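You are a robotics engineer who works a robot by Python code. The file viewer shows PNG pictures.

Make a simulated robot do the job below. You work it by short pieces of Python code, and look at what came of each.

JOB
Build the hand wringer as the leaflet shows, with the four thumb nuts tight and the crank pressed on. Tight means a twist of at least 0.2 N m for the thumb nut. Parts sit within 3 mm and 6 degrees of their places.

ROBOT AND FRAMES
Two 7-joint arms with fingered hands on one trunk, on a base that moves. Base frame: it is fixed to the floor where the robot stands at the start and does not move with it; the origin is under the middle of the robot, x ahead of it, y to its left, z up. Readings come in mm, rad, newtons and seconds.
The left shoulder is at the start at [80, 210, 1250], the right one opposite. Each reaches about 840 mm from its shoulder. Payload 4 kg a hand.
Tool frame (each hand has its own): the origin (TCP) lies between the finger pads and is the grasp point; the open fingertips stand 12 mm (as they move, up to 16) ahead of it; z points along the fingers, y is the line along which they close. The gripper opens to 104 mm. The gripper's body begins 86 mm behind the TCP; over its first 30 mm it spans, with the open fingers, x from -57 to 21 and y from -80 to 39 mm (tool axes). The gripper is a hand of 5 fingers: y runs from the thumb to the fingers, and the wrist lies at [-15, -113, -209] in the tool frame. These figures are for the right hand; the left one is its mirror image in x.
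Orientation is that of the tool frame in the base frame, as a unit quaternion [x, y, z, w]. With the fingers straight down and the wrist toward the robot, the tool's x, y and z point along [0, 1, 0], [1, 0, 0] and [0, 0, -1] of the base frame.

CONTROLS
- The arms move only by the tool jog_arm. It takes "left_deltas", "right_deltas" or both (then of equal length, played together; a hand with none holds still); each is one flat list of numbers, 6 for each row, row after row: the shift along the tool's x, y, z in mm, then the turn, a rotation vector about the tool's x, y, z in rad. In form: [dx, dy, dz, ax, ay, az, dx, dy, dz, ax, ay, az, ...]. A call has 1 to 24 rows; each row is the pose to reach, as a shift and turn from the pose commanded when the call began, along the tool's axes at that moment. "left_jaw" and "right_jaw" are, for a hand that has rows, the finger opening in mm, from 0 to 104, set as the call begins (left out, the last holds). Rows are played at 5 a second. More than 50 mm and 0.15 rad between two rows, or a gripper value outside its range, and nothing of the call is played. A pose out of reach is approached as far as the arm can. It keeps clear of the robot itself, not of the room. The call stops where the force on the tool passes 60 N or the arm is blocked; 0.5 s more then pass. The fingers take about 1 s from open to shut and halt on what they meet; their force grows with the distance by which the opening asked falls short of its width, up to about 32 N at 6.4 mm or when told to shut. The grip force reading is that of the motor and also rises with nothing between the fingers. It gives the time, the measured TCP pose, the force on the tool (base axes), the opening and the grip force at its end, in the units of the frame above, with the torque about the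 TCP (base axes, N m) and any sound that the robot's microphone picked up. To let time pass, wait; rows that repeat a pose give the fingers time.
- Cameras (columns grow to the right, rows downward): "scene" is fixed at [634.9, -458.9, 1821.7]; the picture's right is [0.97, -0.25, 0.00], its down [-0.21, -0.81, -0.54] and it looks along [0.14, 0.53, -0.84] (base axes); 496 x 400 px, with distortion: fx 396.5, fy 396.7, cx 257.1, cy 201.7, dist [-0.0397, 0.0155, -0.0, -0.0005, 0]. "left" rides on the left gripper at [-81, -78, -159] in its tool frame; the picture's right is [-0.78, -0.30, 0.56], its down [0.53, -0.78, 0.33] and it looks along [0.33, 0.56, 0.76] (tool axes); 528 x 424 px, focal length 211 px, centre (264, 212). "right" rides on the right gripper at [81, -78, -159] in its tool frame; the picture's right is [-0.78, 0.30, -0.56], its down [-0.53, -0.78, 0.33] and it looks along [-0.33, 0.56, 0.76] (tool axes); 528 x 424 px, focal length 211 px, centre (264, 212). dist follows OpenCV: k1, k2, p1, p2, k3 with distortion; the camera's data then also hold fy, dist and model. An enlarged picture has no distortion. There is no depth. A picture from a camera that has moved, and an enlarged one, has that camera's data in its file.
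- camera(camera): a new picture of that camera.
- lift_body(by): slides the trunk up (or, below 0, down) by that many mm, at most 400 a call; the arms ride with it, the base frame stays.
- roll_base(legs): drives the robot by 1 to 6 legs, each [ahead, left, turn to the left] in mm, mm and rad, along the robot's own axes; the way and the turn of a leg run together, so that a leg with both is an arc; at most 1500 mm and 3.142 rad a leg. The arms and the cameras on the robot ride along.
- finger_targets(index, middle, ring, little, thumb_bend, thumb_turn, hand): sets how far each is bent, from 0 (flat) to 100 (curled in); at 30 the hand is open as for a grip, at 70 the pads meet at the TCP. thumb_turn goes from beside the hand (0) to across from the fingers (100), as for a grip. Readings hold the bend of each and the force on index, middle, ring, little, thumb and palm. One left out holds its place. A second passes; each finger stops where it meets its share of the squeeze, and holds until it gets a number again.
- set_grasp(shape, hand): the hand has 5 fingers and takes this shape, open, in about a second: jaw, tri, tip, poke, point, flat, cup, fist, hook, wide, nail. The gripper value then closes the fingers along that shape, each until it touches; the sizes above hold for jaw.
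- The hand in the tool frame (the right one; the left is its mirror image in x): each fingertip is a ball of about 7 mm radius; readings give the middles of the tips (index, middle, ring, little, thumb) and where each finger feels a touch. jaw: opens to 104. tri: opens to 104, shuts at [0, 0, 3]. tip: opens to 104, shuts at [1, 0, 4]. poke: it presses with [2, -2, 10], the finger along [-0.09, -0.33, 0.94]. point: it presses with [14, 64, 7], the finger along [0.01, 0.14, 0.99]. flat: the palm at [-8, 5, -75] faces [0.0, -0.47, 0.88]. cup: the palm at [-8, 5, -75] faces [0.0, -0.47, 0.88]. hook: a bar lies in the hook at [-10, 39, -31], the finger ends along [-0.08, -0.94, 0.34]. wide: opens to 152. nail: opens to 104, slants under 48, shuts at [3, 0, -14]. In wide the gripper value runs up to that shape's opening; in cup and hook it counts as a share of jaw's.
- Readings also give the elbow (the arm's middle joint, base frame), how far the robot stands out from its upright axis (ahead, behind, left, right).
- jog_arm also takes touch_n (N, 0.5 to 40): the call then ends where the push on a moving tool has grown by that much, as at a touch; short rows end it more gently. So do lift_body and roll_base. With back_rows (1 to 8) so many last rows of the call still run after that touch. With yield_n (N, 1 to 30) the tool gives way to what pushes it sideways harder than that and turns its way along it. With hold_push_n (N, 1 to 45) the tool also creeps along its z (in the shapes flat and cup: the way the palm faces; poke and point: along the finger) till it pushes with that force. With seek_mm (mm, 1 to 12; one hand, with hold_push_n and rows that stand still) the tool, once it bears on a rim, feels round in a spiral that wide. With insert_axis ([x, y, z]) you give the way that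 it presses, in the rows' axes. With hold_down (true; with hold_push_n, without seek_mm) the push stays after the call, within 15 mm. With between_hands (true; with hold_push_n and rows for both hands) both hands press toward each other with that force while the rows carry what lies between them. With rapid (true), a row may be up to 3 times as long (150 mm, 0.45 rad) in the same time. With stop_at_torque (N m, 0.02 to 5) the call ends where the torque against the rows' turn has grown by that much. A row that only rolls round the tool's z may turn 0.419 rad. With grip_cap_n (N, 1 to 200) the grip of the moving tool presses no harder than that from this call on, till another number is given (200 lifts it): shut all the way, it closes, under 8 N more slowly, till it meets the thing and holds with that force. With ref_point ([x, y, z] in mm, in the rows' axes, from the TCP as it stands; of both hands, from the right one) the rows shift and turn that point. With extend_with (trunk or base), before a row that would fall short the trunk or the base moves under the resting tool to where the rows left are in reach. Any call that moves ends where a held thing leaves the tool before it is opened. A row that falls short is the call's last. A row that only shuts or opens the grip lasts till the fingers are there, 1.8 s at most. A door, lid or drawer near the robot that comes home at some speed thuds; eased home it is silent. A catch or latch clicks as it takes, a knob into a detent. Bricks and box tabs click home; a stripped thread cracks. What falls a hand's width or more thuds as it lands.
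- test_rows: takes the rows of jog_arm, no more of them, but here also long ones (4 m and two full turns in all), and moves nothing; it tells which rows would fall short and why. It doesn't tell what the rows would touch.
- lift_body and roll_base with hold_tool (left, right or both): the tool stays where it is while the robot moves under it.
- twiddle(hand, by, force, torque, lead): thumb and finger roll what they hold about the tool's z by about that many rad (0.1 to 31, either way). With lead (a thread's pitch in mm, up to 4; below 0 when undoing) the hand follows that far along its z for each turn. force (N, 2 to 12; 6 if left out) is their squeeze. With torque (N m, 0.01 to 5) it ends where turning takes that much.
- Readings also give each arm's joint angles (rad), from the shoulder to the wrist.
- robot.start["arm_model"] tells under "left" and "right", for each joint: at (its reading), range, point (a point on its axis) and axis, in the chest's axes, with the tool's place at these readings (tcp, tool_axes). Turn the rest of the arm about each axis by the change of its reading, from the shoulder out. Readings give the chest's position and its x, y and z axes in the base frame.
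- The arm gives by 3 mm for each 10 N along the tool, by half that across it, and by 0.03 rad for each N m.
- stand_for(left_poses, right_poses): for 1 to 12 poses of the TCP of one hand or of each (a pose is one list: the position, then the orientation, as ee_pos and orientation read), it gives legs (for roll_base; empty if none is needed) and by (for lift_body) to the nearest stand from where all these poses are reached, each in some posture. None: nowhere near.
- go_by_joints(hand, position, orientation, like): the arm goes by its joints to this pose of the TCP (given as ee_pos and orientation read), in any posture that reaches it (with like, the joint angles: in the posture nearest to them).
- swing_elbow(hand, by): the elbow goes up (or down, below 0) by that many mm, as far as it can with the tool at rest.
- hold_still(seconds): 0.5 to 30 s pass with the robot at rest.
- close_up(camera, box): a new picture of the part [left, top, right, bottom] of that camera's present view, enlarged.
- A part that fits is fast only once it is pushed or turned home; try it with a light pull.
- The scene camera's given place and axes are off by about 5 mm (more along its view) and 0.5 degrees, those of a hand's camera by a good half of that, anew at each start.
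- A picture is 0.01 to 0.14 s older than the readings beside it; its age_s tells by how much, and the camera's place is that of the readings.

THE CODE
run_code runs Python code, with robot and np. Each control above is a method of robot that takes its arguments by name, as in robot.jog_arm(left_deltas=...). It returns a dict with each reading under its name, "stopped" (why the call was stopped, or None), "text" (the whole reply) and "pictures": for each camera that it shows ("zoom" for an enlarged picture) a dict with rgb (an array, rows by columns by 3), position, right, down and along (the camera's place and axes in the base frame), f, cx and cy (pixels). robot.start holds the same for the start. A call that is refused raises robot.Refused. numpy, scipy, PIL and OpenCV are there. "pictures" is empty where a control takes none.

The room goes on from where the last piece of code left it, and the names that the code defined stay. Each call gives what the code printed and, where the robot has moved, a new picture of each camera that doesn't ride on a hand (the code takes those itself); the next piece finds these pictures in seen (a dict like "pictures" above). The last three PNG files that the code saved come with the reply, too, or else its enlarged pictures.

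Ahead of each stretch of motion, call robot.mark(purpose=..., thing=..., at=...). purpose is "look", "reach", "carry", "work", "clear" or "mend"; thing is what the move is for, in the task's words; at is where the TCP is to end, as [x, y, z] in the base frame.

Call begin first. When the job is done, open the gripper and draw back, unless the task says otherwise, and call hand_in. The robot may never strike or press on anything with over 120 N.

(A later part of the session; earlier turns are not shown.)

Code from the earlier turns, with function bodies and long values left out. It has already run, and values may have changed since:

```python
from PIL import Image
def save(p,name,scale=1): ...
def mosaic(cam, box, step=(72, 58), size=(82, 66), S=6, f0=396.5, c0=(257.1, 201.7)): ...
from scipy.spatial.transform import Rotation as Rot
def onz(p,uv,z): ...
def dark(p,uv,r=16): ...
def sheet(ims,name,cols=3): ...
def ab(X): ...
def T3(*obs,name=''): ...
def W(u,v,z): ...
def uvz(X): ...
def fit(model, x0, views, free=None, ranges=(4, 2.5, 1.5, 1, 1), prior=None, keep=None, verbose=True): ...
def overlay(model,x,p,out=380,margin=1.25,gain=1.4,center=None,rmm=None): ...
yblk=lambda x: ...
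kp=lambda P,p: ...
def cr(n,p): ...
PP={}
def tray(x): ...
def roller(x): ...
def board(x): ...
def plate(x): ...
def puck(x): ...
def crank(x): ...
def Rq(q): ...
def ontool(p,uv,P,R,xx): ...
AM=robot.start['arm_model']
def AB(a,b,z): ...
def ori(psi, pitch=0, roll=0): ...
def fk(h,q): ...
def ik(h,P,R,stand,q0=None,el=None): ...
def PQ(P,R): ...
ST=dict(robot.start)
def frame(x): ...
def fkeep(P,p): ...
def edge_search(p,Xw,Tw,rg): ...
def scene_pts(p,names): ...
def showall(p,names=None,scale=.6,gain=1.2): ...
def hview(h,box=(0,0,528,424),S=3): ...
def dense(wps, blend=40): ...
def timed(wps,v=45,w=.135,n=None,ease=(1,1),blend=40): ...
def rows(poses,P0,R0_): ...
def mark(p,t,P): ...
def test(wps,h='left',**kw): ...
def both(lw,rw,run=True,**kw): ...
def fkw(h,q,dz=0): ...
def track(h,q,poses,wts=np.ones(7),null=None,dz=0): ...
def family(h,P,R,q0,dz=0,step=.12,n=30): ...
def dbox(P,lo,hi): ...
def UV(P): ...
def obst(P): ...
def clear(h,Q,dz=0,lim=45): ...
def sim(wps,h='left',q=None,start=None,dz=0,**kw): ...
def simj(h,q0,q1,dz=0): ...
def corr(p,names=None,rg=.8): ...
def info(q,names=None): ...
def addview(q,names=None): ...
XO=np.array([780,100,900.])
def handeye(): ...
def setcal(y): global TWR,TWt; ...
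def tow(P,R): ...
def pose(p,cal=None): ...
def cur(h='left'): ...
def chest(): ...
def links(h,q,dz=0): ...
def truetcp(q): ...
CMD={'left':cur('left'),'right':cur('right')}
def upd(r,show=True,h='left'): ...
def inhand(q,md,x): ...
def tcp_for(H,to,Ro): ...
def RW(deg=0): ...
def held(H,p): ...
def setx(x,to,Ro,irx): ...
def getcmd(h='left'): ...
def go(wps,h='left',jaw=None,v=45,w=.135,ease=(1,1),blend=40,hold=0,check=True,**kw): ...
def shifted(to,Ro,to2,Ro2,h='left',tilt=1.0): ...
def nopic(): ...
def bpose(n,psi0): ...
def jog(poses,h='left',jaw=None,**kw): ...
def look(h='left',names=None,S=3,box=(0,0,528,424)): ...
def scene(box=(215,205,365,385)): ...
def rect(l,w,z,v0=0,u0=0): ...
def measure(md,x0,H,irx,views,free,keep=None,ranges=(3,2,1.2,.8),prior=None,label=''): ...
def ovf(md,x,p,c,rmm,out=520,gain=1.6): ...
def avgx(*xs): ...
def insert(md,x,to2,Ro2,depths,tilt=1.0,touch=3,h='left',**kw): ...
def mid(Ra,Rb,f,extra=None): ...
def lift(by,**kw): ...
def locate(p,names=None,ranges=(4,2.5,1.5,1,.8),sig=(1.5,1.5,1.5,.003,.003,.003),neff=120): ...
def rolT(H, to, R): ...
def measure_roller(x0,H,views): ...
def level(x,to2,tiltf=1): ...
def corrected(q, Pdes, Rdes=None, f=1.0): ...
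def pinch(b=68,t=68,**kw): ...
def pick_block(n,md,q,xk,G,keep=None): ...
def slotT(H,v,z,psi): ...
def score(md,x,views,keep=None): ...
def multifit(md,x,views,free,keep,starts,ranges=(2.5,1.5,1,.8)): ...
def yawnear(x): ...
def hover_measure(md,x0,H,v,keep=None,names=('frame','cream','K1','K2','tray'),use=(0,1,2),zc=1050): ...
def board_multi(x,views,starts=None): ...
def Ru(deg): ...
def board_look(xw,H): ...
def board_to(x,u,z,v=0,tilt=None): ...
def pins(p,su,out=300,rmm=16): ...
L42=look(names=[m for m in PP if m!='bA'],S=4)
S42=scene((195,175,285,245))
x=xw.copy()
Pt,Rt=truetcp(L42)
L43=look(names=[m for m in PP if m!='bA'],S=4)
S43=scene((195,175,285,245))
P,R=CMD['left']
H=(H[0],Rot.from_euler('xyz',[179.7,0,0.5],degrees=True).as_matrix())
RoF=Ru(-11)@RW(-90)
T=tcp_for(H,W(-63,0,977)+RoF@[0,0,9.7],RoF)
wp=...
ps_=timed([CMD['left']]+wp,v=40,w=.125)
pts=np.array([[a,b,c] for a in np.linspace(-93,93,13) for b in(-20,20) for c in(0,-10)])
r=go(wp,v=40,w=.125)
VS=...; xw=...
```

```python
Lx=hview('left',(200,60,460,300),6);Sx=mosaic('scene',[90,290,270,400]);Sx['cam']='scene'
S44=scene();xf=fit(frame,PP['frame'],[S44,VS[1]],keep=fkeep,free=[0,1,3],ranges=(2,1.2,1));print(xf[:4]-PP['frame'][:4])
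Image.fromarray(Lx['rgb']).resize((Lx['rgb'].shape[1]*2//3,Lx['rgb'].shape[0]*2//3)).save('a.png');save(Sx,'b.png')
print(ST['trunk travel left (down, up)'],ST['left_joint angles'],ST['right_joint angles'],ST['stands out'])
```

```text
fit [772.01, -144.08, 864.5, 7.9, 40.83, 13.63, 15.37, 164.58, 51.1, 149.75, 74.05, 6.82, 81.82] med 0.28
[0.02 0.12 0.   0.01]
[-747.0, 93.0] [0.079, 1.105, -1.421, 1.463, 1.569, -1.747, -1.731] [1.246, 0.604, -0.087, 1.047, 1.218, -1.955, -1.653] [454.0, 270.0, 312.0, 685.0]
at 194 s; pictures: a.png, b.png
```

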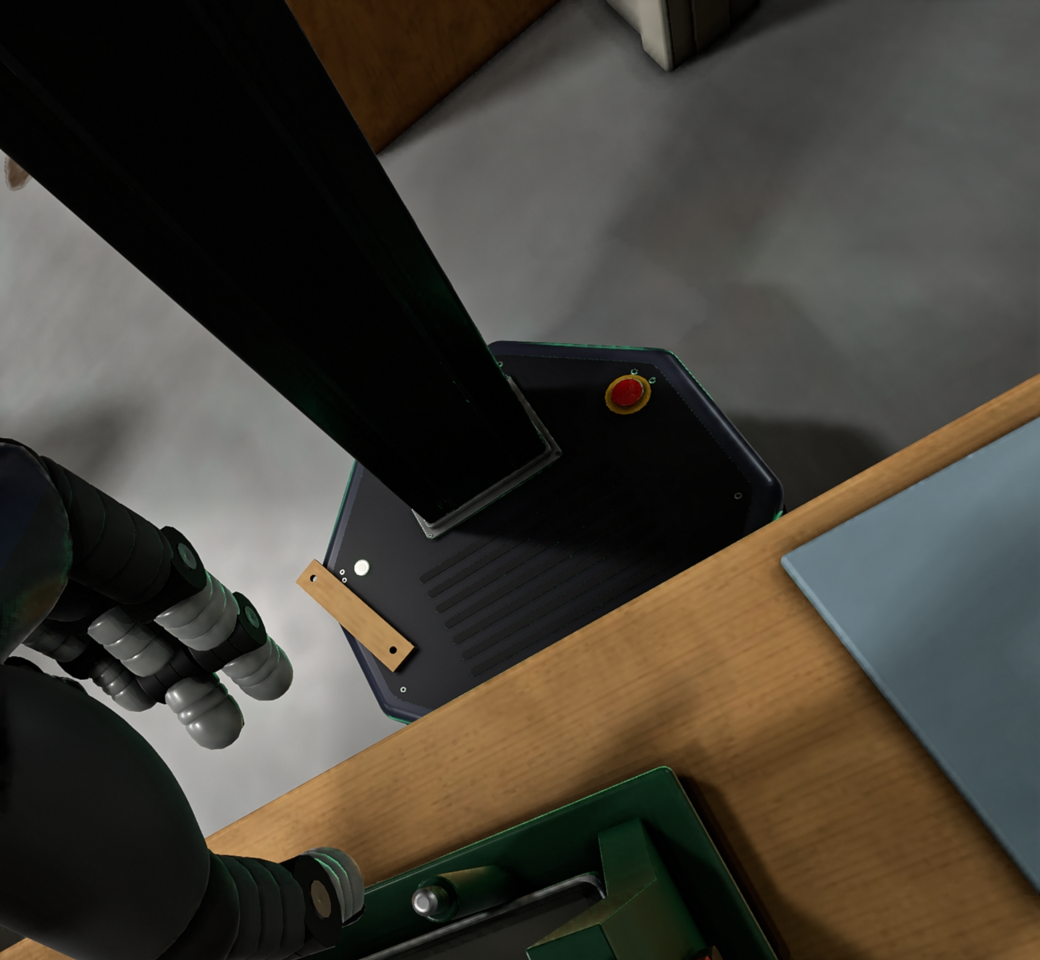

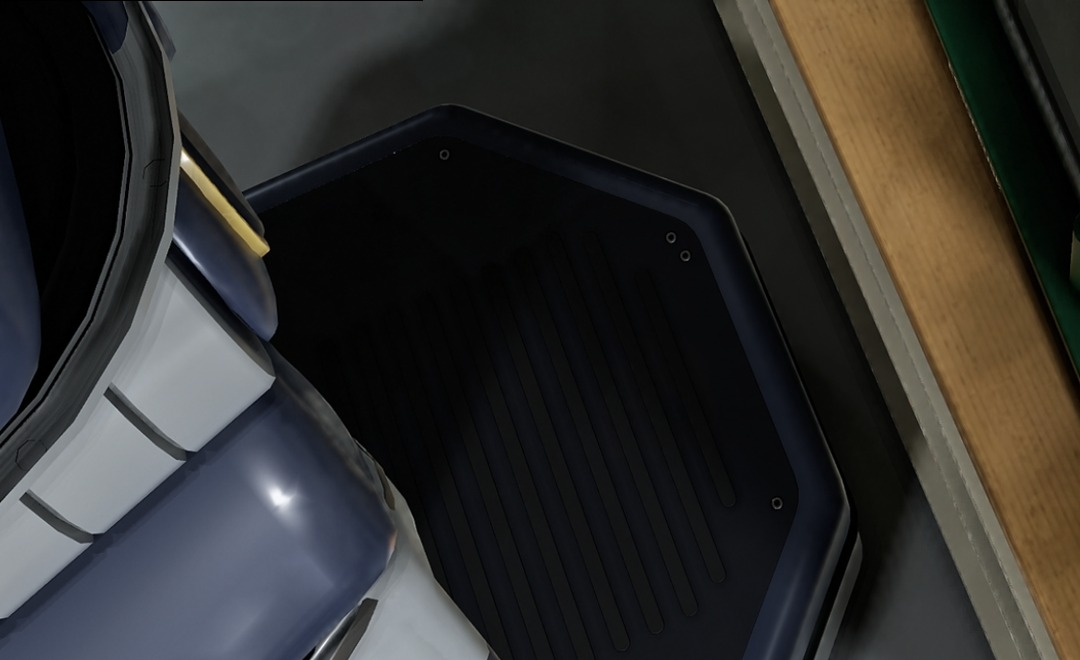

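```python
h1=dark(Lx,np.array([315,578])*1.5,9);h2=dark(Lx,np.array([392,650])*1.5,9)
zz=np.arange(50,450,1.);d=[np.linalg.norm(onz(Lx,h1,z)-onz(Lx,h2,z)) for z in zz];z=zz[np.argmin(np.abs(np.array(d)-150))]
A_,B_=onz(Lx,h1,z),onz(Lx,h2,z);print(z,ab(A_),ab(B_))
x=PP['bB'].copy();x[:3]=(A_+B_)/2;x[3]=np.degrees(np.arctan2(*(B_-A_)[1::-1]));x[7:9]=0
xd=fit(board,x,[Lx],free=[0,1,2,3],ranges=(4,2.5,1.5));print(ab(xd[:3]),xd[3]-11.5)
X=T3((Lx,np.array([738,495])*1.5),(Sx,np.array([444,154.])),name='screw L')
zd=X[2]
for n,uv in (('white disc',(362,568)),('screw R',(403,689)),('edge1',(325,580)),('edge2',(385,713)),('edge0',(355,463)),('col1',(432,540)),('col2',(561,455))): print(n,ab(onz(Lx,np.array(uv)*1.5,zd)))
yb=xd[3]-11.5
for psi in (yb-90,yb+90):
    for pit in (0,15):
        r=robot.stand_for(right_poses=[PQ(xd[:3]+[0,0,2],ori(psi,pit))]);print(round(psi),pit,r['text'].replace('\n',' '))
sheet([overlay(board,xd,Lx,600,1.5)],'a.png')
```

```text
241.0 [ 212.2  -421.09  241.  ] [ 353.87 -371.82  241.  ]
fit [361.88, -327.33, 257.43, 31.24, 185.85, 39.9, 9.32, 0.0, 0.0, 4.72] med 0.25
[ 289.35 -392.91  257.43] 19.740999373792526
screw L [391.91 112.77 248.98] ab [406.52  32.37 248.98] res [0.76 0.77]
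white disc [ 241.15 -356.51  248.98]
screw R [ 405.7  -380.65  248.98]
edge1 [ 226.57 -407.61  248.98]
edge2 [ 420.3  -414.23  248.98]
edge0 [ 107.27 -299.35  248.98]
col1 [ 261.13 -262.35  248.98]
col2 [258.89 -85.72 248.98]
-70 0 legs: [[0.0, 150.0, 0.0]] by: -500.0
-70 15 legs: [[0.0, 150.0, 0.0]] by: -500.0
110 0 legs: [[-75.0, 150.0, 0.0]] by: -500.0
110 15 legs: [[0.0, 75.0, 0.0]] by: -600.0
at 194 s; pictures: scene, a.png
```

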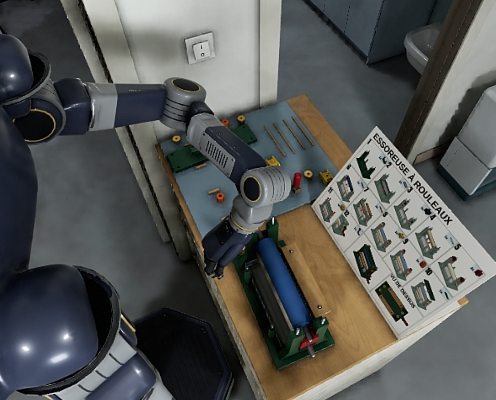

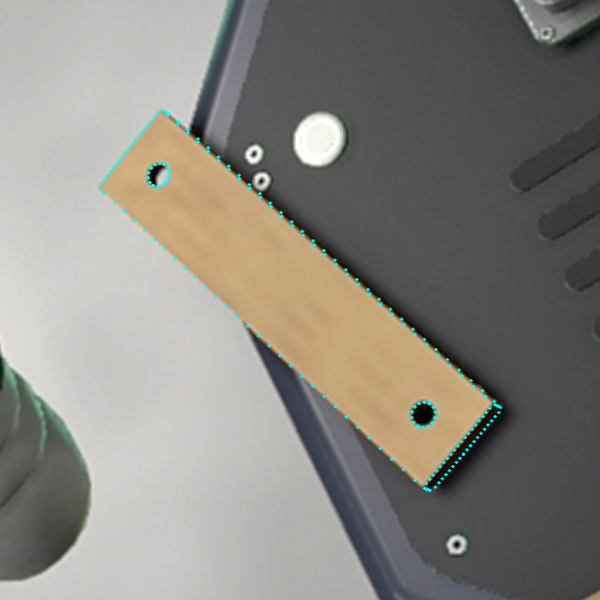

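```python
def sf(P,R,h='right'):
    try:
        r=robot.stand_for(**{h+'_poses':[PQ(P,R)]});return r['text'].replace('\n',' ')
    except Exception as e: return str(e)[:80]
for dz in (10,25,45,80,150):
    print(dz,sf(xd[:3]+[0,0,dz],ori(110)),'|',sf(xd[:3]+[0,0,dz],ori(110,15)),'|',sf(xd[:3]+[0,0,dz],ori(-70)))
for b in (-430,-460,-500,-550):
    print(b,sf(AB(289,b,258),ori(110)),'|',sf(AB(289,b,258),ori(110,40)),'|',sf(AB(289,b,258),ori(-70)))
for psi,pit in((110,0),(110,15),(110,30),(-70,0),(-70,15)):
  for zc in(900,800,700,630):
    best=min((ik('right',xd[:3]+[0,0,2],ori(psi,pit),(313,-178,0,zc),q0=q0) for q0 in ([1.2,.3,0,1,0,-1,0],[0,.2,0,1,1.5,-1,-1],[1.2,.5,-1.5,1,0,1,0],[0,.5,1.5,1,0,-1,1])),key=lambda o:o[1]*10-o[3])
    print(psi,pit,zc,best[0],'err %.0f'%best[1],np.round(best[2]),'mg %.2f d %.0f'%best[3:])
nopic()
```

```text
10 legs: [] by: -500.0 | legs: [[0.0, 75.0, 0.0]] by: -600.0 | legs: [[-75.0, 0.0, 0.0]] by: -500.0
25 legs: [] by: -500.0 | legs: [] by: -500.0 | legs: [[0.0, 75.0, 0.0]] by: -500.0
45 legs: [] by: -400.0 | legs: [] by: -500.0 | legs: [[-75.0, 0.0, 0.0]] by: -400.0
80 legs: [] by: -400.0 | legs: [] by: -500.0 | legs: [[-75.0, 0.0, 0.0]] by: -400.0
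150 legs: [] by: -300.0 | legs: [] by: -400.0 | legs: [[-75.0, 0.0, 0.0]] by: -300.0
-430 legs: [[-150.0, 75.0, 0.0]] by: -500.0 | legs: [] by: -700.0 | legs: [[0.0, 150.0, 0.0]] by: -500.0
-460 legs: [[0.0, 75.0, 0.0]] by: -500.0 | legs: [] by: -700.0 | legs: [[0.0, 75.0, 0.0]] by: -500.0
-500 legs: [[0.0, 75.0, 0.0]] by: -600.0 | legs: [] by: -700.0 | legs: [[0.0, 75.0, 0.0]] by: -500.0
-550 legs: [] by: -600.0 | legs: [[0.0, -75.0, 0.0]] by: -700.0 | legs: [] by: -500.0
110 0 900 [-0.71 -0.9   0.17  1.34  1.33 -0.78 -2.46] err 0 [ 201. -548.  728.] mg 0.25 d 446
110 0 800 [-0.3  -1.08  0.32  1.76  1.02 -1.18 -2.45] err 0 [ 126. -464.  676.] mg 0.07 d 351
110 0 700 [ 0.1  -1.15  0.51  2.12  0.89 -1.62 -2.59] err 7 [ 111. -352.  593.] mg 0.00 d 258
110 0 630 [ 0.53  1.14  2.46  2.34 -1.28 -1.16  1.39] err 0 [ 638. -519.  519.] mg 0.10 d 198
110 15 900 [-0.67 -0.76  0.4   1.09  1.44 -1.2  -2.73] err 0 [ 214. -521.  694.] mg 0.27 d 493
110 15 800 [-0.47 -0.99  0.45  1.56  1.31 -1.39 -2.56] err 0 [ 155. -500.  649.] mg 0.17 d 399
110 15 700 [ 0.34  0.94  2.49  1.93 -1.51 -1.3   1.88] err 0 [ 631. -462.  535.] mg 0.07 d 309
110 15 630 [ 0.38  1.06  2.38  2.15 -1.61 -1.34  1.74] err 0 [ 645. -476.  497.] mg 0.19 d 251
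110 30 900 [ 0.53  0.3   1.98  0.7  -1.29 -1.59  2.66] err 0 [ 482. -422.  616.] mg 0.35 d 550
110 30 800 [-0.69 -0.89  0.51  1.28  1.57 -1.56 -2.68] err 0 [ 196. -538.  624.] mg 0.26 d 457
110 30 700 [ 0.33  0.83  2.41  1.69 -1.73 -1.53  2.09] err 0 [ 614. -451.  510.] mg 0.16 d 369
110 30 630 [ 0.34  0.97  2.34  1.92 -1.84 -1.53  1.94] err 0 [ 635. -462.  473.] mg 0.23 d 311
-70 0 900 [ 0.04 -0.93 -0.35  1.22  1.69  0.92 -0.47] err 0 [ 138. -387.  736.] mg 0.22 d 468
-70 0 800 [ 0.81 -1.15  0.16  1.68  0.36  0.27  0.04] err 155 [ 198. -183.  696.] mg 0.00 d 370
-70 0 700 [-0.66 -1.1  -0.77  1.99  2.11  1.74 -0.46] err 0 [ 182. -567.  575.] mg 0.06 d 294
-70 0 630 [ 1.87 -1.13  0.95  2.18  1.51 -1.31 -1.55] err 0 [ 486. -130.  513.] mg 0.00 d 243
-70 15 900 [ 0.22 -0.82 -0.47  0.93  1.43  1.21 -0.25] err 0 [ 162. -348.  708.] mg 0.33 d 519
-70 15 800 [-0.14 -0.98 -0.64  1.41  1.77  1.52 -0.44] err 0 [ 136. -438.  646.] mg 0.17 d 431
-70 15 700 [-0.33 -1.11 -0.79  1.77  1.8   1.79 -0.53] err 0 [ 134. -492.  580.] mg 0.04 d 349
-70 15 630 [ 1.84 -1.15  0.96  1.97 -1.28  1.35  1.31] err 5 [ 480. -125.  519.] mg 0.00 d 299
at 194 s; pictures: scene, x.png
```

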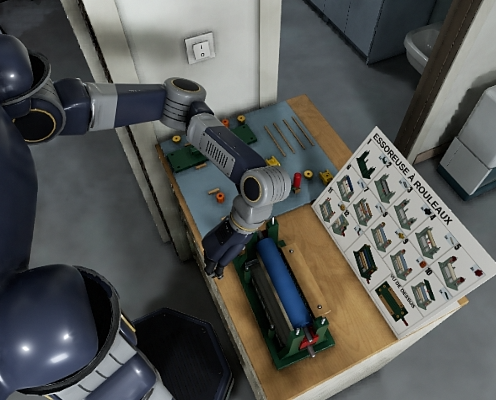

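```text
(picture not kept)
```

```python
for dz in (8,6,4,3,2,1,0,-2):
    print(dz,sf(xd[:3]+[0,0,dz],ori(110)),'|',sf(xd[:3]+AB(20,7,dz),ori(110)),'|',sf(xd[:3]+[0,0,dz],ori(110,0,8)))
print(ST['right_fingertips'],ST['right_grip_width'])
nopic()
```

```text
8 legs: [[0.0, 75.0, 0.0]] by: -600.0 | legs: [] by: -500.0 | legs: [[0.0, 150.0, 0.0]] by: -500.0
6 legs: [[0.0, 150.0, 0.0]] by: -500.0 | legs: [[0.0, 150.0, 0.0]] by: -500.0 | legs: [[0.0, 150.0, 0.0]] by: -500.0
4 legs: [[0.0, 150.0, 0.0]] by: -500.0 | legs: [[0.0, 150.0, 0.0]] by: -500.0 | legs: [[0.0, 150.0, 0.0]] by: -500.0
3 legs: [[0.0, 150.0, 0.0]] by: -500.0 | legs: [[0.0, 150.0, 0.0]] by: -500.0 | legs: [[0.0, 150.0, 0.0]] by: -500.0
2 legs: [[0.0, 150.0, 0.0]] by: -500.0 | legs: [[0.0, 150.0, 0.0]] by: -500.0 | legs: [[0.0, 150.0, 0.0]] by: -500.0
1 legs: [[0.0, 150.0, 0.0]] by: -500.0 | legs: [[0.0, 150.0, 0.0]] by: -500.0 | legs: [[0.0, 150.0, 0.0]] by: -500.0
0 legs: [[0.0, 150.0, 0.0]] by: -500.0 | legs: [[0.0, 150.0, 0.0]] by: -500.0 | legs: [[0.0, 150.0, 0.0]] by: -500.0
-2 legs: [[0.0, 150.0, 0.0]] by: -600.0 | legs: [[0.0, 150.0, 0.0]] by: -500.0 | legs: [[0.0, 150.0, 0.0]] by: -500.0
[[6.1, 58.0, 3.3], [-10.8, 59.2, 4.6], [-28.0, 58.8, -0.5], [-43.1, 57.3, -18.6], [0.1, -59.1, 2.4]] 103.9
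at 194 s; pictures: scene, x.png
```

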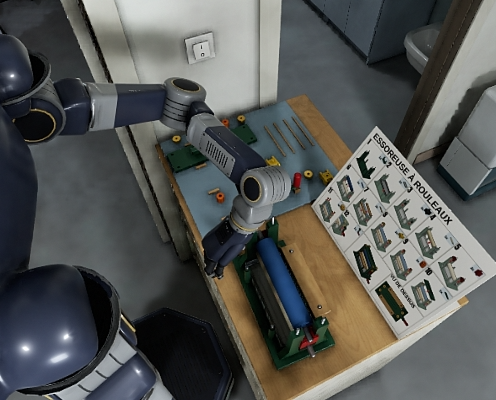

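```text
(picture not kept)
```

```python
CMD['left']=getcmd('left');CMD['right']=getcmd('right')
LT=(AB(478,10,900),ori(-60,30))
lw=[(AB(610,-90,1050),ori(-130,5),50),(AB(520,0,980),ori(-75,25),40),LT]
Q=sim(lw);print(Q[-1]);test(lw);clear('left',Q[-1:],dz=-490,lim=120)
DZ=490
RT=(xd[:3]+AB(8,3,DZ+75),ori(109.7))
for rw in ([(AB(520,-690,930),ori(65,20),80),(AB(350,-560,850),ori(100,5),60),RT],[(AB(500,-720,900),ori(70,15),80),(AB(320,-560,830),ori(105,0),60),RT]):
    Q=sim(rw,'right');print(Q[-1]);test(rw,'right');clear('right',Q[-1:],dz=-490,lim=120)
for q,el,mg in family('right',*RT,Q[-1],step=.35,n=12):
    if mg>0: print(q,np.round(el),round(mg,2))
nopic()
```

```text
left clear: {} mg -0.31(j3,row 18) end -0.31 el [ 250.  282. 1275.]
[ 2.09  1.19 -2.88  1.65  2.88 -0.75 -2.75]
19 rows: left hand would fall short: row 16, 17, 18, 19 (row 16: joint 1, 3 at its end (1 is at the shoulder); short by 23.0 mm and 0.087 rad; another posture of the arm reaches the last pose; with extend_with the robot looks for a place from which the rows are in reach)
  left clear: {} mg -0.31(j3,row 0) end -0.31 el [250. 282. 785.]
  right clear: {} mg -0.61(j7,row 12) end -0.57 el [ 380. -207. 1124.]
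   SHORT 9.108795181368063
[ 1.46 -0.56  0.21  1.74 -0.16 -1.78 -3.58]
16 rows: right hand would fall short: row 9, 10, 11, 12, 13, 14, 15, 16 (row 9: joint 1, 3 at its end (1 is at the shoulder); short by 27.0 mm and 0.07 rad; another posture of the arm reaches the last pose; with extend_with the robot looks for a place from which the rows are in reach)
  right clear: {} mg -0.57(j7,row 0) end -0.57 el [ 380. -207.  634.]
  right clear: {} mg -0.75(j7,row 13) end -0.72 el [ 425. -215. 1120.]
   SHORT 5.196569465911677
[ 1.73 -0.54  0.1   1.74 -0.31 -1.74 -3.72]
17 rows: right hand would fall short: row 10, 11, 12, 13, 14, 15, 16, 17 (row 10: joint 1, 3 at its end (1 is at the shoulder); short by 40.0 mm and 0.105 rad; another posture of the arm reaches the last pose; with extend_with the robot looks for a place from which the rows are in reach)
  right clear: {'elbow/table': (111, 0)} mg -0.72(j7,row 0) end -0.72 el [ 425. -215.  630.]
[-0.42 -1.1   0.3   1.74  1.09 -1.1  -2.4 ] [ 140. -489. 1247.] 0.05
[-0.19 -1.03  0.37  1.74  0.96 -1.28 -2.52] [ 132. -426. 1228.] 0.12
[ 0.03 -0.95  0.42  1.74  0.81 -1.44 -2.65] [ 141. -366. 1208.] 0.2
[ 0.26 -0.87  0.44  1.74  0.66 -1.57 -2.79] [ 165. -313. 1187.] 0.21
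[ 0.49 -0.79  0.44  1.74  0.49 -1.67 -2.95] [ 200. -269. 1168.] 0.05
at 194 s; pictures: scene, x.png
```

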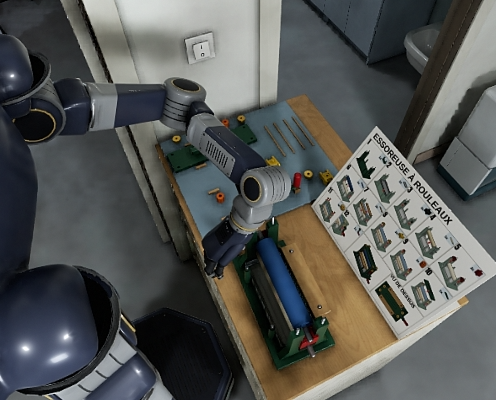

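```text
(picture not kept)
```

```python
rng=np.random.default_rng(0)
def allik(h,P,R,dz=0,n=14):
    rg=np.array(AM[h]['range']);out=[];o=ab(chest()[0])
    for i in range(n):
        q0=rg[:,0]+(rg[:,1]-rg[:,0])*(.15+.7*rng.random(7)) if i else np.array(ST[h+'_joint angles'])
        q,e,el,mg,dd=ik(h,P,R,(o[0],o[1],-.2,o[2]+dz),q0=q0)
        if e<1.5 and all(np.abs(q-x[0]).max()>.35 for x in out): out.append((q,el,mg))
    return out
q0=np.array(ST['left_joint angles'])
for LT in ((AB(478,40,900),ori(-60,30)),(AB(490,60,880),ori(-75,15)),(AB(490,100,950),ori(-70,35))):
    print('LT',ab(LT[0]))
    for q,el,mg in allik('left',*LT):
        if mg>.1: print(q,np.round(el),round(mg,2),'dq %.1f'%np.abs(q-q0).max());simj('left',q0,q)
q0=np.array(ST['right_joint angles']);DZ=420
for off in(0,20):
  RT=(xd[:3]+AB(8,3,DZ+2),ori(109.7,0,off));print('RT',ab(RT[1][:,2]))
  for q,el,mg in allik('right',*RT,n=20):
    if mg>.05: print(q,np.round(el),round(mg,2),'dq %.1f'%np.abs(q-q0).max());simj('right',q0,q)
nopic()
```

```text
LT [478.  40. 900.]
[-0.14 -0.76  0.72  1.59  1.68 -1.53 -2.12] [ 180.   55. 1159.] 0.4 dq 2.1
  left clear: {'wrist/frame': (21, 5)} mg 0.26(j6,row 0) end 0.40 el [ 180.   55. 1160.]
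   tcp [(636, -204, 1040), (583, -287, 1076), (590, -301, 1096), (611, -248, 1053), (582, -130, 963), (477, 40, 900)]
[-0.24 -0.82  0.7   1.59 -1.37  1.43  1.  ] [ 171.   80. 1174.] 0.33 dq 3.2
  left clear: {'fore/frame': (43, 5), 'wrist/frame': (14, 5), 'cam/frame': (-8, 6)} mg 0.26(j6,row 0) end 0.33 el [ 171.   80. 1174.]
   tcp [(636, -204, 1040), (737, -345, 1054), (871, -280, 1072), (878, -111, 1047), (744, -26, 989), (477, 40, 900)]
LT [490.  60. 880.]
[-0.53 -0.79  0.77  1.68 -1.63  1.37  1.16] [ 197.  138. 1167.] 0.36 dq 3.2
  left clear: {'fore/frame': (39, 5), 'wrist/frame': (18, 6), 'cam/frame': (0, 6)} mg 0.26(j6,row 0) end 0.36 el [ 197.  138. 1167.]
   tcp [(636, -204, 1040), (726, -358, 1061), (849, -315, 1089), (861, -170, 1070), (738, -88, 994), (489, 60, 880)]
[-0.46 -0.74  0.78  1.68  1.45 -1.44 -1.98] [ 200.  118. 1156.] 0.41 dq 2.2
  left clear: {'wrist/frame': (23, 6)} mg 0.26(j6,row 0) end 0.41 el [ 199.  118. 1156.]
   tcp [(636, -204, 1040), (573, -301, 1077), (567, -324, 1092), (581, -276, 1038), (560, -147, 939), (489, 60, 880)]
LT [490. 100. 950.]
[-0.64 -0.87  0.99  1.49 -1.15  1.63  1.04] [ 197.  166. 1184.] 0.28 dq 3.4
  left clear: {'fore/table': (43, 7), 'fore/frame': (19, 5), 'wrist/table': (38, 8), 'wrist/frame': (-14, 5), 'cam/frame': (4, 6)} mg 0.26(j6,row 0) end 0.28 el [ 197.  166. 1184.]
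   tcp [(636, -204, 1040), (719, -375, 1067), (849, -320, 1070), (858, -135, 1027), (724, -19, 993), (489, 100, 950)]
[-0.58 -0.79  1.05  1.49  1.9  -1.72 -2.07] [ 202.  143. 1164.] 0.29 dq 2.5
  left clear: {'fore/frame': (34, 5), 'wrist/frame': (16, 5)} mg 0.26(j6,row 0) end 0.29 el [ 202.  143. 1164.]
   tcp [(636, -204, 1040), (561, -298, 1090), (551, -311, 1113), (562, -249, 1063), (542, -109, 977), (489, 100, 950)]
[ 0.68  1.16  2.41  1.49 -1.71 -1.89  2.68] [ 624.  202. 1263.] 0.12 dq 4.4
  left clear: {'fore/wall': (-48, 6), 'wrist/wall': (-52, 6), 'cam/wall': (-28, 6)} mg 0.12(j6,row 10) end 0.12 el [ 624.  202. 1262.]
   tcp [(636, -204, 1040), (861, -120, 1210), (923, 154, 1312), (779, 415, 1224), (558, 384, 1003), (489, 100, 950)]
RT [ 0.  0. -1.]
[-0.73 -0.76  0.2   1.09  1.42 -0.77 -2.6 ] [ 229. -527. 1162.] 0.4 dq 2.0
  right clear: {'fore/table': (8, 5), 'fore/frame': (31, 5), 'wrist/table': (-20, 5), 'wrist/frame': (-36, 5), 'cam/table': (43, 4), 'cam/frame': (44, 4)} mg 0.05(j6,row 0) end 0.40 el [ 228. -527. 1162.]
   tcp [(692, -651, 1028), (762, -479, 941), (722, -311, 855), (588, -214, 773), (417, -238, 709), (296, -390, 679)]
[-0.79 -0.76  0.17  1.09 -1.66  0.73  0.55] [ 236. -538. 1163.] 0.39 dq 2.9
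  right clear: {'fore/table': (7, 5), 'fore/frame': (22, 5), 'wrist/table': (-52, 5), 'wrist/frame': (9, 5), 'cam/table': (-13, 5), 'cam/frame': (5, 4)} mg 0.05(j6,row 0) end 0.39 el [ 236. -538. 1163.]
   tcp [(692, -651, 1028), (718, -557, 836), (663, -513, 717), (635, -471, 684), (546, -362, 671), (296, -390, 679)]
[ 1.41 -0.32  0.25  1.09 -0.19 -1.37  2.79] [ 382. -270. 1089.] 0.21 dq 4.4
  right clear: {} mg 0.05(j6,row 0) end 0.21 el [ 382. -270. 1089.]
   tcp [(692, -651, 1028), (641, -614, 944), (600, -577, 866), (538, -539, 775), (430, -479, 700), (296, -390, 679)]
RT [-0.32 -0.12 -0.94]
[-0.76 -0.58  0.31  1.02  1.03 -1.07 -2.13] [ 260. -502. 1126.] 0.57 dq 2.0
  right clear: {'fore/table': (-5, 6), 'fore/frame': (17, 5), 'wrist/table': (-40, 6), 'wrist/frame': (-33, 5)} mg 0.05(j6,row 0) end 0.57 el [ 260. -502. 1126.]
   tcp [(692, -651, 1028), (750, -486, 940), (705, -327, 853), (574, -234, 773), (411, -254, 711), (296, -390, 679)]
[ 1.55 -0.34 -0.07  1.02  2.68  1.32  0.14] [ 392. -265. 1091.] 0.19 dq 3.3
  right clear: {} mg 0.05(j6,row 0) end 0.19 el [ 391. -265. 1091.]
   tcp [(692, -651, 1028), (747, -723, 1014), (690, -825, 962), (531, -841, 836), (365, -680, 701), (296, -390, 679)]
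[-1.11 -0.63  0.23  1.02 -1.79  0.87  1.1 ] [ 305. -554. 1136.] 0.52 dq 3.0
  right clear: {'fore/table': (-6, 6), 'fore/frame': (-13, 5), 'wrist/table': (-52, 5), 'wrist/frame': (-38, 5), 'cam/table': (-28, 5), 'cam/frame': (-20, 4)} mg 0.05(j6,row 0) end 0.52 el [ 304. -554. 1137.]
   tcp [(692, -651, 1028), (737, -550, 840), (709, -496, 726), (700, -413, 697), (563, -278, 676), (296, -390, 679)]
[-0.09 -0.46  0.36  1.02  0.5  -1.31 -2.4 ] [ 246. -389. 1106.] 0.6 dq 1.3
  right clear: {'fore/table': (14, 6), 'wrist/table': (-35, 6), 'wrist/frame': (41, 5)} mg 0.05(j6,row 0) end 0.60 el [ 245. -389. 1106.]
   tcp [(692, -651, 1028), (719, -542, 931), (683, -432, 837), (584, -351, 756), (443, -331, 701), (296, -390, 679)]
at 194 s; pictures: x.png
```

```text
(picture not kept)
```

```python
for uv in((380,153),(555,3),(667,70),(607,3),(750,8)): print(ab(onz(Lx,np.array(uv)*1.5,0)))
BD0=(chest()[0].copy(),xd.copy())
mark('mend','fallen wooden board',cur()[0]+AB(-260,0,0))
r=upd(robot.roll_base(legs=[[-260,0,0]]));print(ST['robot x, y, heading'],ab(chest()[0]))
Lx2=hview('left',(200,60,460,300),6)
x=xd.copy();x[:2]+=(chest()[0]-BD0[0])[:2]
xd=fit(board,x,[Lx2],free=[0,1,3],ranges=(10,6,3,1.5));print(ab(xd[:3]),xd[:4]-x[:4])
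sheet([overlay(board,xd,Lx2,600,2)],'a.png')
```

```text
[-541.54  -36.9     0.  ]
[-545.  312.    0.]
[-291.78  353.73    0.  ]
[-472.14  362.04    0.  ]
[-288.06  478.94    0.  ]
t 196.2 | ab [ 374.8 -207.  1042.2] uvz [-357.8   65.9 1042.2] F [-0.1, -0.6, -0.3] w 38.7 ff [0.1, 0.1, 0.0, 0.0, 0.0, 0.0] el [ 394.   73. 1232.]
[82.3, -162.9, 0.195] [  57.8  -174.75 1367.96]
fit [103.41, -379.45, 257.43, 31.16, 185.85, 39.9, 9.32, 0.0, 0.0, 4.72] med 0.30
[  25.69 -392.45  257.43] [-3.22  2.77  0.   -0.08]
at 196 s; pictures: scene, a.png
```

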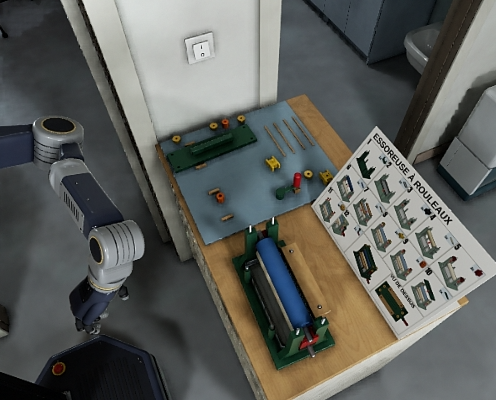

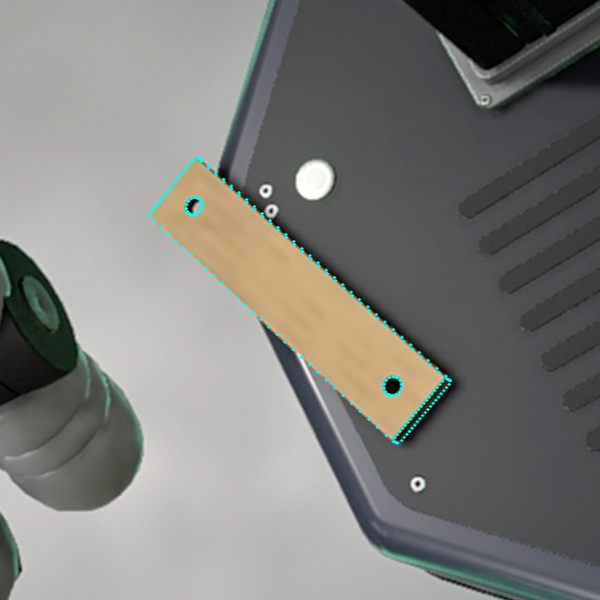

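```python
def fromw(P,R): return TWR.T@(np.array(P)-XO-TWt)+XO,TWR.T@R
def gbj(h,P,R,like):
    p,r_=fromw(P,R);r=upd(robot.go_by_joints(hand=h,position=[float(v) for v in p],orientation=[float(v) for v in Rot.from_matrix(r_).as_quat()],like=[float(v) for v in like]),h=h);CMD[h]=getcmd(h);print(ST[h+'_joint angles']);return r
q0=np.array(ST['right_joint angles'])
RT=(xd[:3]+[0,0,420+55],ori(xd[3]-11.5+90))
for q,el,mg in family('right',*RT,[-0.3,-0.8,0.3,1.3,1.1,-1.05,-2.6],step=.3,n=6):
    if mg>.15: print(q,np.round(el),round(mg,2));simj('right',q0,q)
nopic()
```

```text
[ 0.05 -0.75  0.42  1.35  0.75 -1.29 -2.81] [ -84. -366. 1160.] 0.19
  right clear: {} mg 0.05(j6,row 0) end 0.19 el [ -84. -366. 1160.]
   tcp [(431, -654, 1027), (454, -544, 935), (415, -435, 850), (316, -357, 780), (174, -337, 737), (26, -392, 732)]
[-0.14 -0.81  0.37  1.35  0.9  -1.18 -2.7 ] [ -95. -411. 1173.] 0.3
  right clear: {} mg 0.05(j6,row 0) end 0.30 el [ -95. -411. 1173.]
   tcp [(431, -654, 1027), (464, -526, 936), (424, -403, 851), (316, -320, 782), (168, -312, 738), (26, -392, 732)]
[-0.34 -0.86  0.31  1.35  1.05 -1.06 -2.61] [ -95. -458. 1185.] 0.29
  right clear: {} mg 0.05(j6,row 0) end 0.29 el [ -95. -458. 1185.]
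   tcp [(431, -654, 1027), (474, -509, 937), (431, -370, 853), (314, -284, 784), (159, -288, 740), (26, -392, 732)]
[-0.53 -0.9   0.24  1.35  1.2  -0.92 -2.53] [ -83. -505. 1196.] 0.25
  right clear: {} mg 0.05(j6,row 0) end 0.25 el [ -83. -505. 1196.]
   tcp [(431, -654, 1027), (484, -492, 938), (438, -338, 856), (309, -249, 787), (147, -266, 742), (26, -392, 732)]
[-0.72 -0.93  0.17  1.35  1.35 -0.77 -2.47] [ -60. -548. 1203.] 0.22
  right clear: {} mg 0.05(j6,row 0) end 0.22 el [ -60. -548. 1203.]
   tcp [(431, -654, 1027), (494, -475, 940), (443, -306, 860), (302, -215, 791), (134, -245, 744), (26, -392, 732)]
[-0.9  -0.95  0.09  1.35  1.51 -0.62 -2.43] [ -28. -585. 1208.] 0.2
  right clear: {} mg 0.05(j6,row 0) end 0.20 el [ -28. -585. 1208.]
   tcp [(431, -654, 1027), (505, -458, 943), (448, -275, 866), (294, -182, 798), (121, -226, 748), (26, -392, 732)]
[-1.07 -0.96  0.01  1.35  1.69 -0.48 -2.44] [   9. -611. 1210.] 0.19
  right clear: {} mg 0.05(j6,row 0) end 0.19 el [   9. -611. 1210.]
   tcp [(431, -654, 1027), (515, -443, 948), (453, -245, 875), (288, -150, 807), (108, -207, 753), (26, -392, 732)]
[-1.22 -0.96 -0.05  1.36  1.89 -0.37 -2.5 ] [  44. -627. 1210.] 0.2
  right clear: {} mg 0.05(j6,row 0) end 0.20 el [  44. -627. 1210.]
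   tcp [(431, -654, 1027), (525, -430, 955), (459, -220, 888), (284, -123, 820), (99, -190, 760), (26, -392, 732)]
at 196 s; pictures: x.png
```

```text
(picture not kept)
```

```python
mark('mend','fallen wooden board',xd[:3]+[0,0,2])
r=gbj('right',*RT,[-0.14,-0.81,0.37,1.35,0.9,-1.18,-2.7])
print(ab(cur('right')[0]),ST['chest position'])
if not r['stopped']:
    r=upd(robot.lift_body(by=-400),h='right');print(ST['chest position'],ST['trunk travel left (down, up)'])
    CMD['left']=getcmd('left');CMD['right']=getcmd('right')
    Rd=hview('right',S=3);Ld=hview('left',S=3)
    x=xd.copy();xd=fit(board,x,[Rd,Ld],free=[0,1,2,3],ranges=(10,6,3,1.5,1));print(ab(xd[:3]),xd[:4]-x[:4])
    print(fit(board,xd,[Rd],free=[0,1,2,3,7,8],ranges=(2,1.5,1))[[0,1,2,3,7,8]])
    sheet([overlay(board,xd,p,600,1.5) for p in (Rd,Ld)],'a.png')
```

```text
t 200.2 | ab [  26.8 -393.2  733.3] uvz [-693.4 -141.9  733.3] F [-0.3, 0.2, 0.2] w 103.9 ff [0.0, 0.1, 0.1, 0.0, 0.0, 0.0] el [ -98. -415. 1177.]
[-0.159, -0.799, 0.372, 1.342, 0.913, -1.176, -2.697]
[  26.83 -393.2   733.31] [86.2, -162.7, 1370.6]
t 205.6 | ab [  24.9 -390.4  333.2] uvz [-695.5 -139.3  333.2] F [-0.7, 0.1, 0.1] w 103.9 ff [0.1, 0.1, 0.1, 0.0, 0.0, 0.0] el [ -97. -414.  776.]
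[86.5, -161.8, 974.5] [-347.0, 493.0]
fit [101.27, -379.31, 265.16, 31.27, 185.85, 39.9, 9.32, 0.0, 0.0, 4.72] med 0.43
[  23.61 -391.88  265.16] [-2.14  0.14  7.73  0.11]
fit [100.67, -378.49, 261.62, 31.18, 185.85, 39.9, 9.32, 0.14, -0.53, 4.72] med 0.04
[ 100.67 -378.49  261.62   31.18    0.14   -0.53]
at 206 s; pictures: scene, a.png
```

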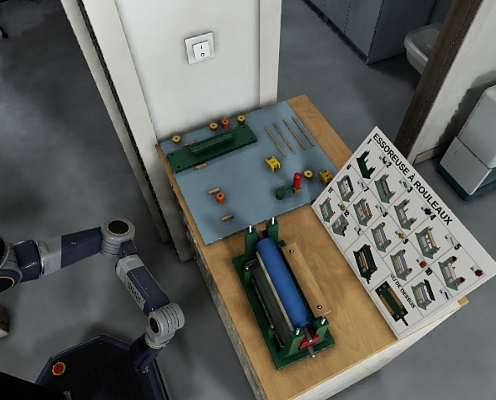

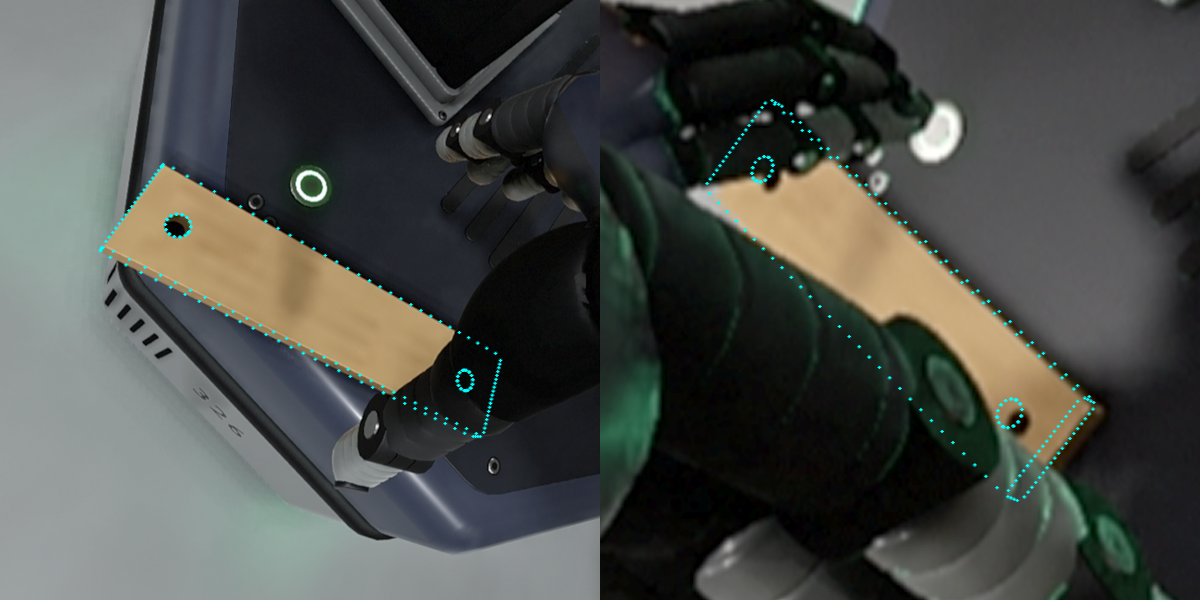

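```python
xd=fit(board,xd,[Rd],free=[0,1,2,3,7,8],ranges=(2,1.5,1));P,R=CMD['right'];Pm,Rm=cur('right');print(Pm-P)
_,Ro,to=board(xd);Rg=ori(xd[3]-11.5+90)
for dz in(6,4,3,2,1,0):
    Pg=to+Ro@[4,0,dz];ps_=timed([(P,R),(Pg+[0,0,30],Rg,8),(Pg,Rg)],v=12)
    print(dz,robot.test_rows(right_deltas=rows(ps_,P,R))['text'].split('\n')[0][:170])
nopic()
```

```text
fit [100.67, -378.49, 261.62, 31.18, 185.85, 39.9, 9.32, 0.14, -0.53, 4.72] med 0.04
[-1.12  1.27  0.61]
6 every row is in reach
4 every row is in reach
3 every row is in reach
2 every row is in reach
1 every row is in reach
0 every row is in reach
at 206 s; pictures: scene, x.png
```

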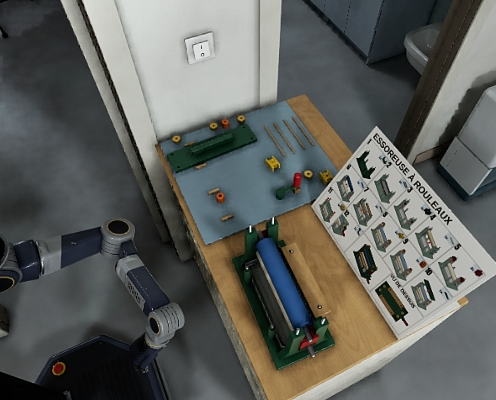

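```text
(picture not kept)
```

```python
r=upd(robot.finger_targets(index=57,middle=57,ring=48,little=45,thumb_bend=46,hand='right'),h='right')
Rg=ori(xd[3]-11.5+90,1.5);Pg=to+Ro@[1,0,0]-Rg@[-2,-11,0]+[0,0,16]
r=go([(Pg+[0,0,18],Rg,8),Pg if False else (Pg,Rg)],h='right',v=14,check=False,grip_cap_n=9);print(ST['right_fingertips'],ST['right_bend'])
Rd=hview('right',S=4);xd=fit(board,xd,[Rd],free=[0,1,2,3,7,8],ranges=(3,2,1.5,1));_,Ro,to=board(xd)
Pm,Rm=cur('right');print('tips in board frame',(Pm+np.array(ST['right_fingertips'])@Rm.T-to)@Ro)
sheet([overlay(board,xd,Rd,700,1.1)],'a.png')
```

```text
t 206.9 | ab [  25.1 -390.5  332.9] uvz [-695.3 -139.3  332.9] F [-0.4, -0.7, -0.2] w 54.6 ff [0.0, 0.0, 0.1, 0.0, 0.0, 0.1] el [ -97. -414.  776.]
t 208.6 | ab [  17.2 -379.9  278.1] uvz [-703.8 -129.2  278.1] F [-0.4, 0.2, 0.8] w 50.1 ff [0.0, 0.1, 0.1, 0.1, 0.0, 0.0] el [ -63. -416.  747.]
   meas-cmd [-1.51  0.76  0.22] mrad [-0.5  2.7 -4.5]
[[6.1, 26.3, 4.8], [-11.4, 24.6, 4.2], [-27.4, 35.3, 0.3], [-42.2, 42.7, -11.5], [3.5, -39.2, 3.5]] [56.0, 56.0, 48.0, 45.0, 46.0, 98.0]
fit [100.24, -378.22, 260.27, 31.25, 185.85, 39.9, 9.32, 14.81, 0.01, 4.72] med 0.08
tips in board frame [[ -7.62  40.68   3.52]
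 [  9.87  39.05   4.47]
 [ 25.95  50.26   5.8 ]
 [ 40.82  60.07  15.58]
 [ -5.4  -22.8   19.79]]
at 209 s; pictures: scene, a.png
```

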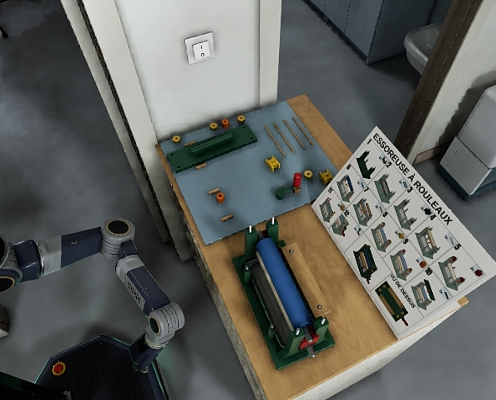

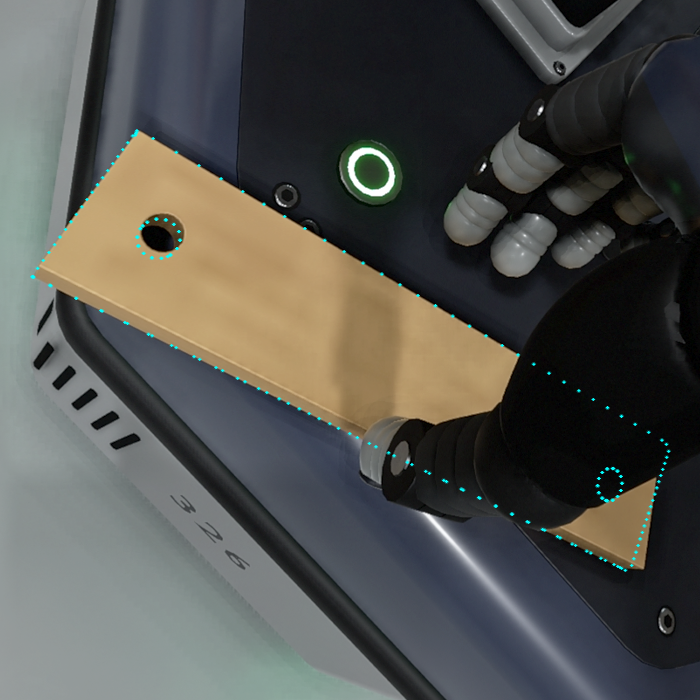

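```python
x=xd.copy();x[:3]=[100.67,-378.49,261.6];x[7:9]=[0,-.3]
out=[]
for d in([0,0,0],[1,-1.5,0],[-1,1.5,0],[0,0,1.5]):
    y=x.copy();y[:3]+=d;y=fit(board,y,[Rd],free=[0,1,2,3,8],ranges=(2,1.2,.8),verbose=False);out.append((score(board,y,[Rd])[0],y));print(out[-1][0].round(2),y[[0,1,2,3,8]])
xd=max(out,key=lambda o:o[0])[1];_,Ro,to=board(xd);print('tips in board frame',(Pm+np.array(ST['right_fingertips'])@Rm.T-to)@Ro)
sheet([overlay(board,xd,Rd,500,1.1)],'a.png')
```

```text
0.65 [  99.46 -376.86  261.04   31.29    0.04]
0.32 [  99.64 -378.39  256.99   30.55   -2.96]
0.65 [  99.46 -376.85  261.04   31.29    0.03]
0.65 [  99.46 -376.85  261.03   31.29    0.03]
tips in board frame [[ -7.64  36.86  13.03]
 [  9.85  35.03  13.54]
 [ 25.93  45.51  17.7 ]
 [ 40.8   52.49  29.67]
 [ -5.47 -28.67  12.54]]
at 209 s; pictures: a.png
```

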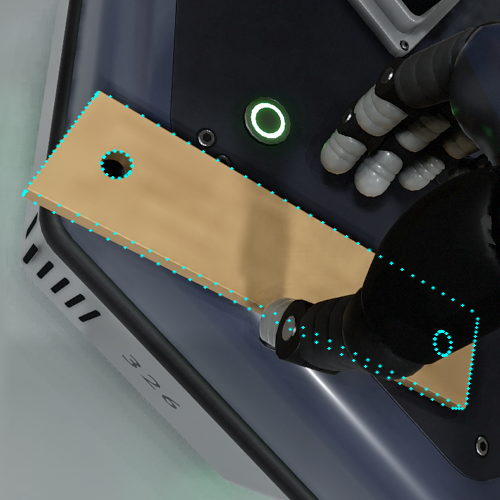

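```python
P,R=CMD['right'];Pn=P+Ro@[2,-1,0]
r=jog([(Pn-[0,0,d],R) for d in (2,6,10,12,13.5,15,16,17,18)],h='right',touch_n=2.5)
Pm,Rm=cur('right');tb=(Pm+np.array(ST['right_fingertips'])@Rm.T-to)@Ro;print(tb,ST.get('right_touch'))
if tb[0,2]<-2 and tb[4,2]<-2:
    r=upd(robot.finger_targets(index=68,middle=68,thumb_bend=49,thumb_turn=100,hand='right'),h='right');print(ST['right_fingertips'],ST['right_bend'])
Rd=hview('right',S=4)
xd=board_multi(xd,[Rd],[(0,0,0),(3,0,0),(-3,0,0)]);sheet([overlay(board,xd,Rd,600,1.1)],'a.png')
```

```text
t 210.0 | ab [  21.1 -378.8  266.1] uvz [-700.  -127.9  266.1] F [0.3, 0.1, -0.5] w 50.1 ff [0.0, 0.0, 0.1, 0.0, 0.2, 0.0] el [ -51. -416.  736.]
  > right hand out of reach, approached as far as the arm can: row 6 (row 6: the arm would meet the robot's body; short by 3.0 mm and 0.0 rad)
[[ -3.6   36.54   1.  ]
 [ 13.89  34.71   1.56]
 [ 29.96  45.19   5.74]
 [ 44.8   52.18  17.73]
 [ -2.04 -30.06  -0.47]] None
   [0.69] ab [  22.09 -389.11  260.05] uvz [-698.35 -138.11  260.05] yaw 31.27 [0.04 0.06]
   [0.69] ab [  22.09 -389.11  260.05] uvz [-698.35 -138.11  260.05] yaw 31.27 [0.06 0.06]
at 210 s; pictures: scene, a.png
```

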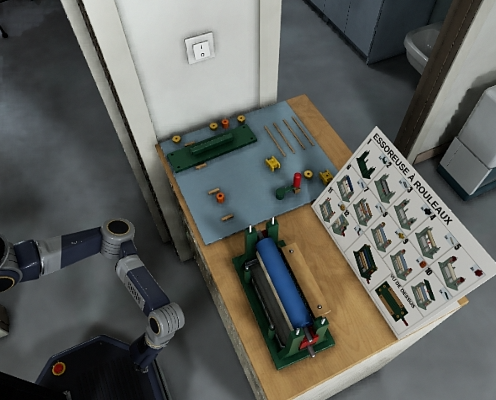

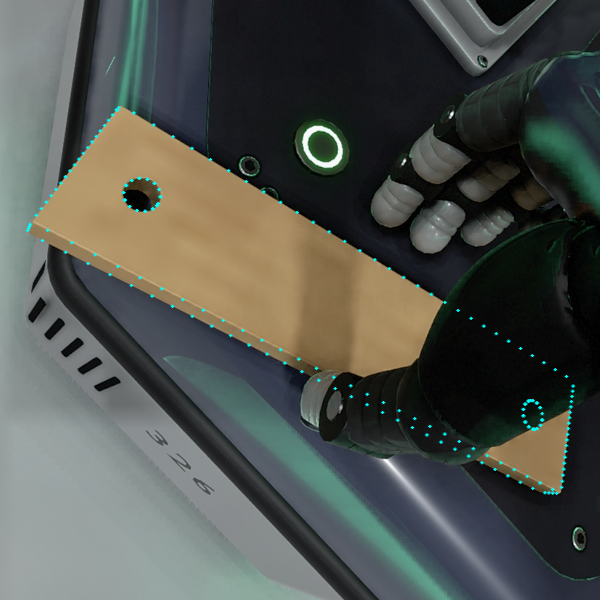

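```python
r=upd(robot.lift_body(by=-4.5,touch_n=2),h='right')
_,Ro,to=board(xd);Pm,Rm=cur('right');tb=(Pm+np.array(ST['right_fingertips'])@Rm.T-to)@Ro;print(tb,ST.get('right_touch'))
CMD['right']=getcmd('right');print(Pm-CMD['right'][0]);nopic()
```

```text
t 210.9 | ab [  21.5 -379.5  263.3] uvz [-699.6 -128.6  263.3] F [0.5, 0.0, 0.2] w 50.3 ff [0.0, 0.0, 0.0, 0.0, 0.3, 0.1] el [ -52. -415.  733.]
  > right hand out of reach, approached as far as the arm can: row 1 (row 1: the arm would meet the robot's body; short by 2.0 mm and 0.0 rad)
[[ -3.34  35.67  -0.84]
 [ 14.16  33.89  -0.27]
 [ 30.19  44.42   3.91]
 [ 45.01  51.46  15.91]
 [ -0.89 -30.97  -0.66]] None
[-0.21  0.84 -0.3 ]
at 211 s; pictures: scene, x.png
```

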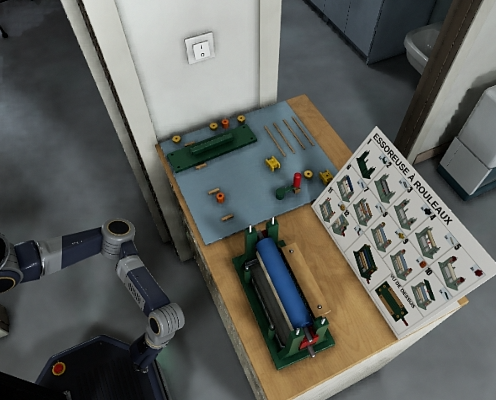

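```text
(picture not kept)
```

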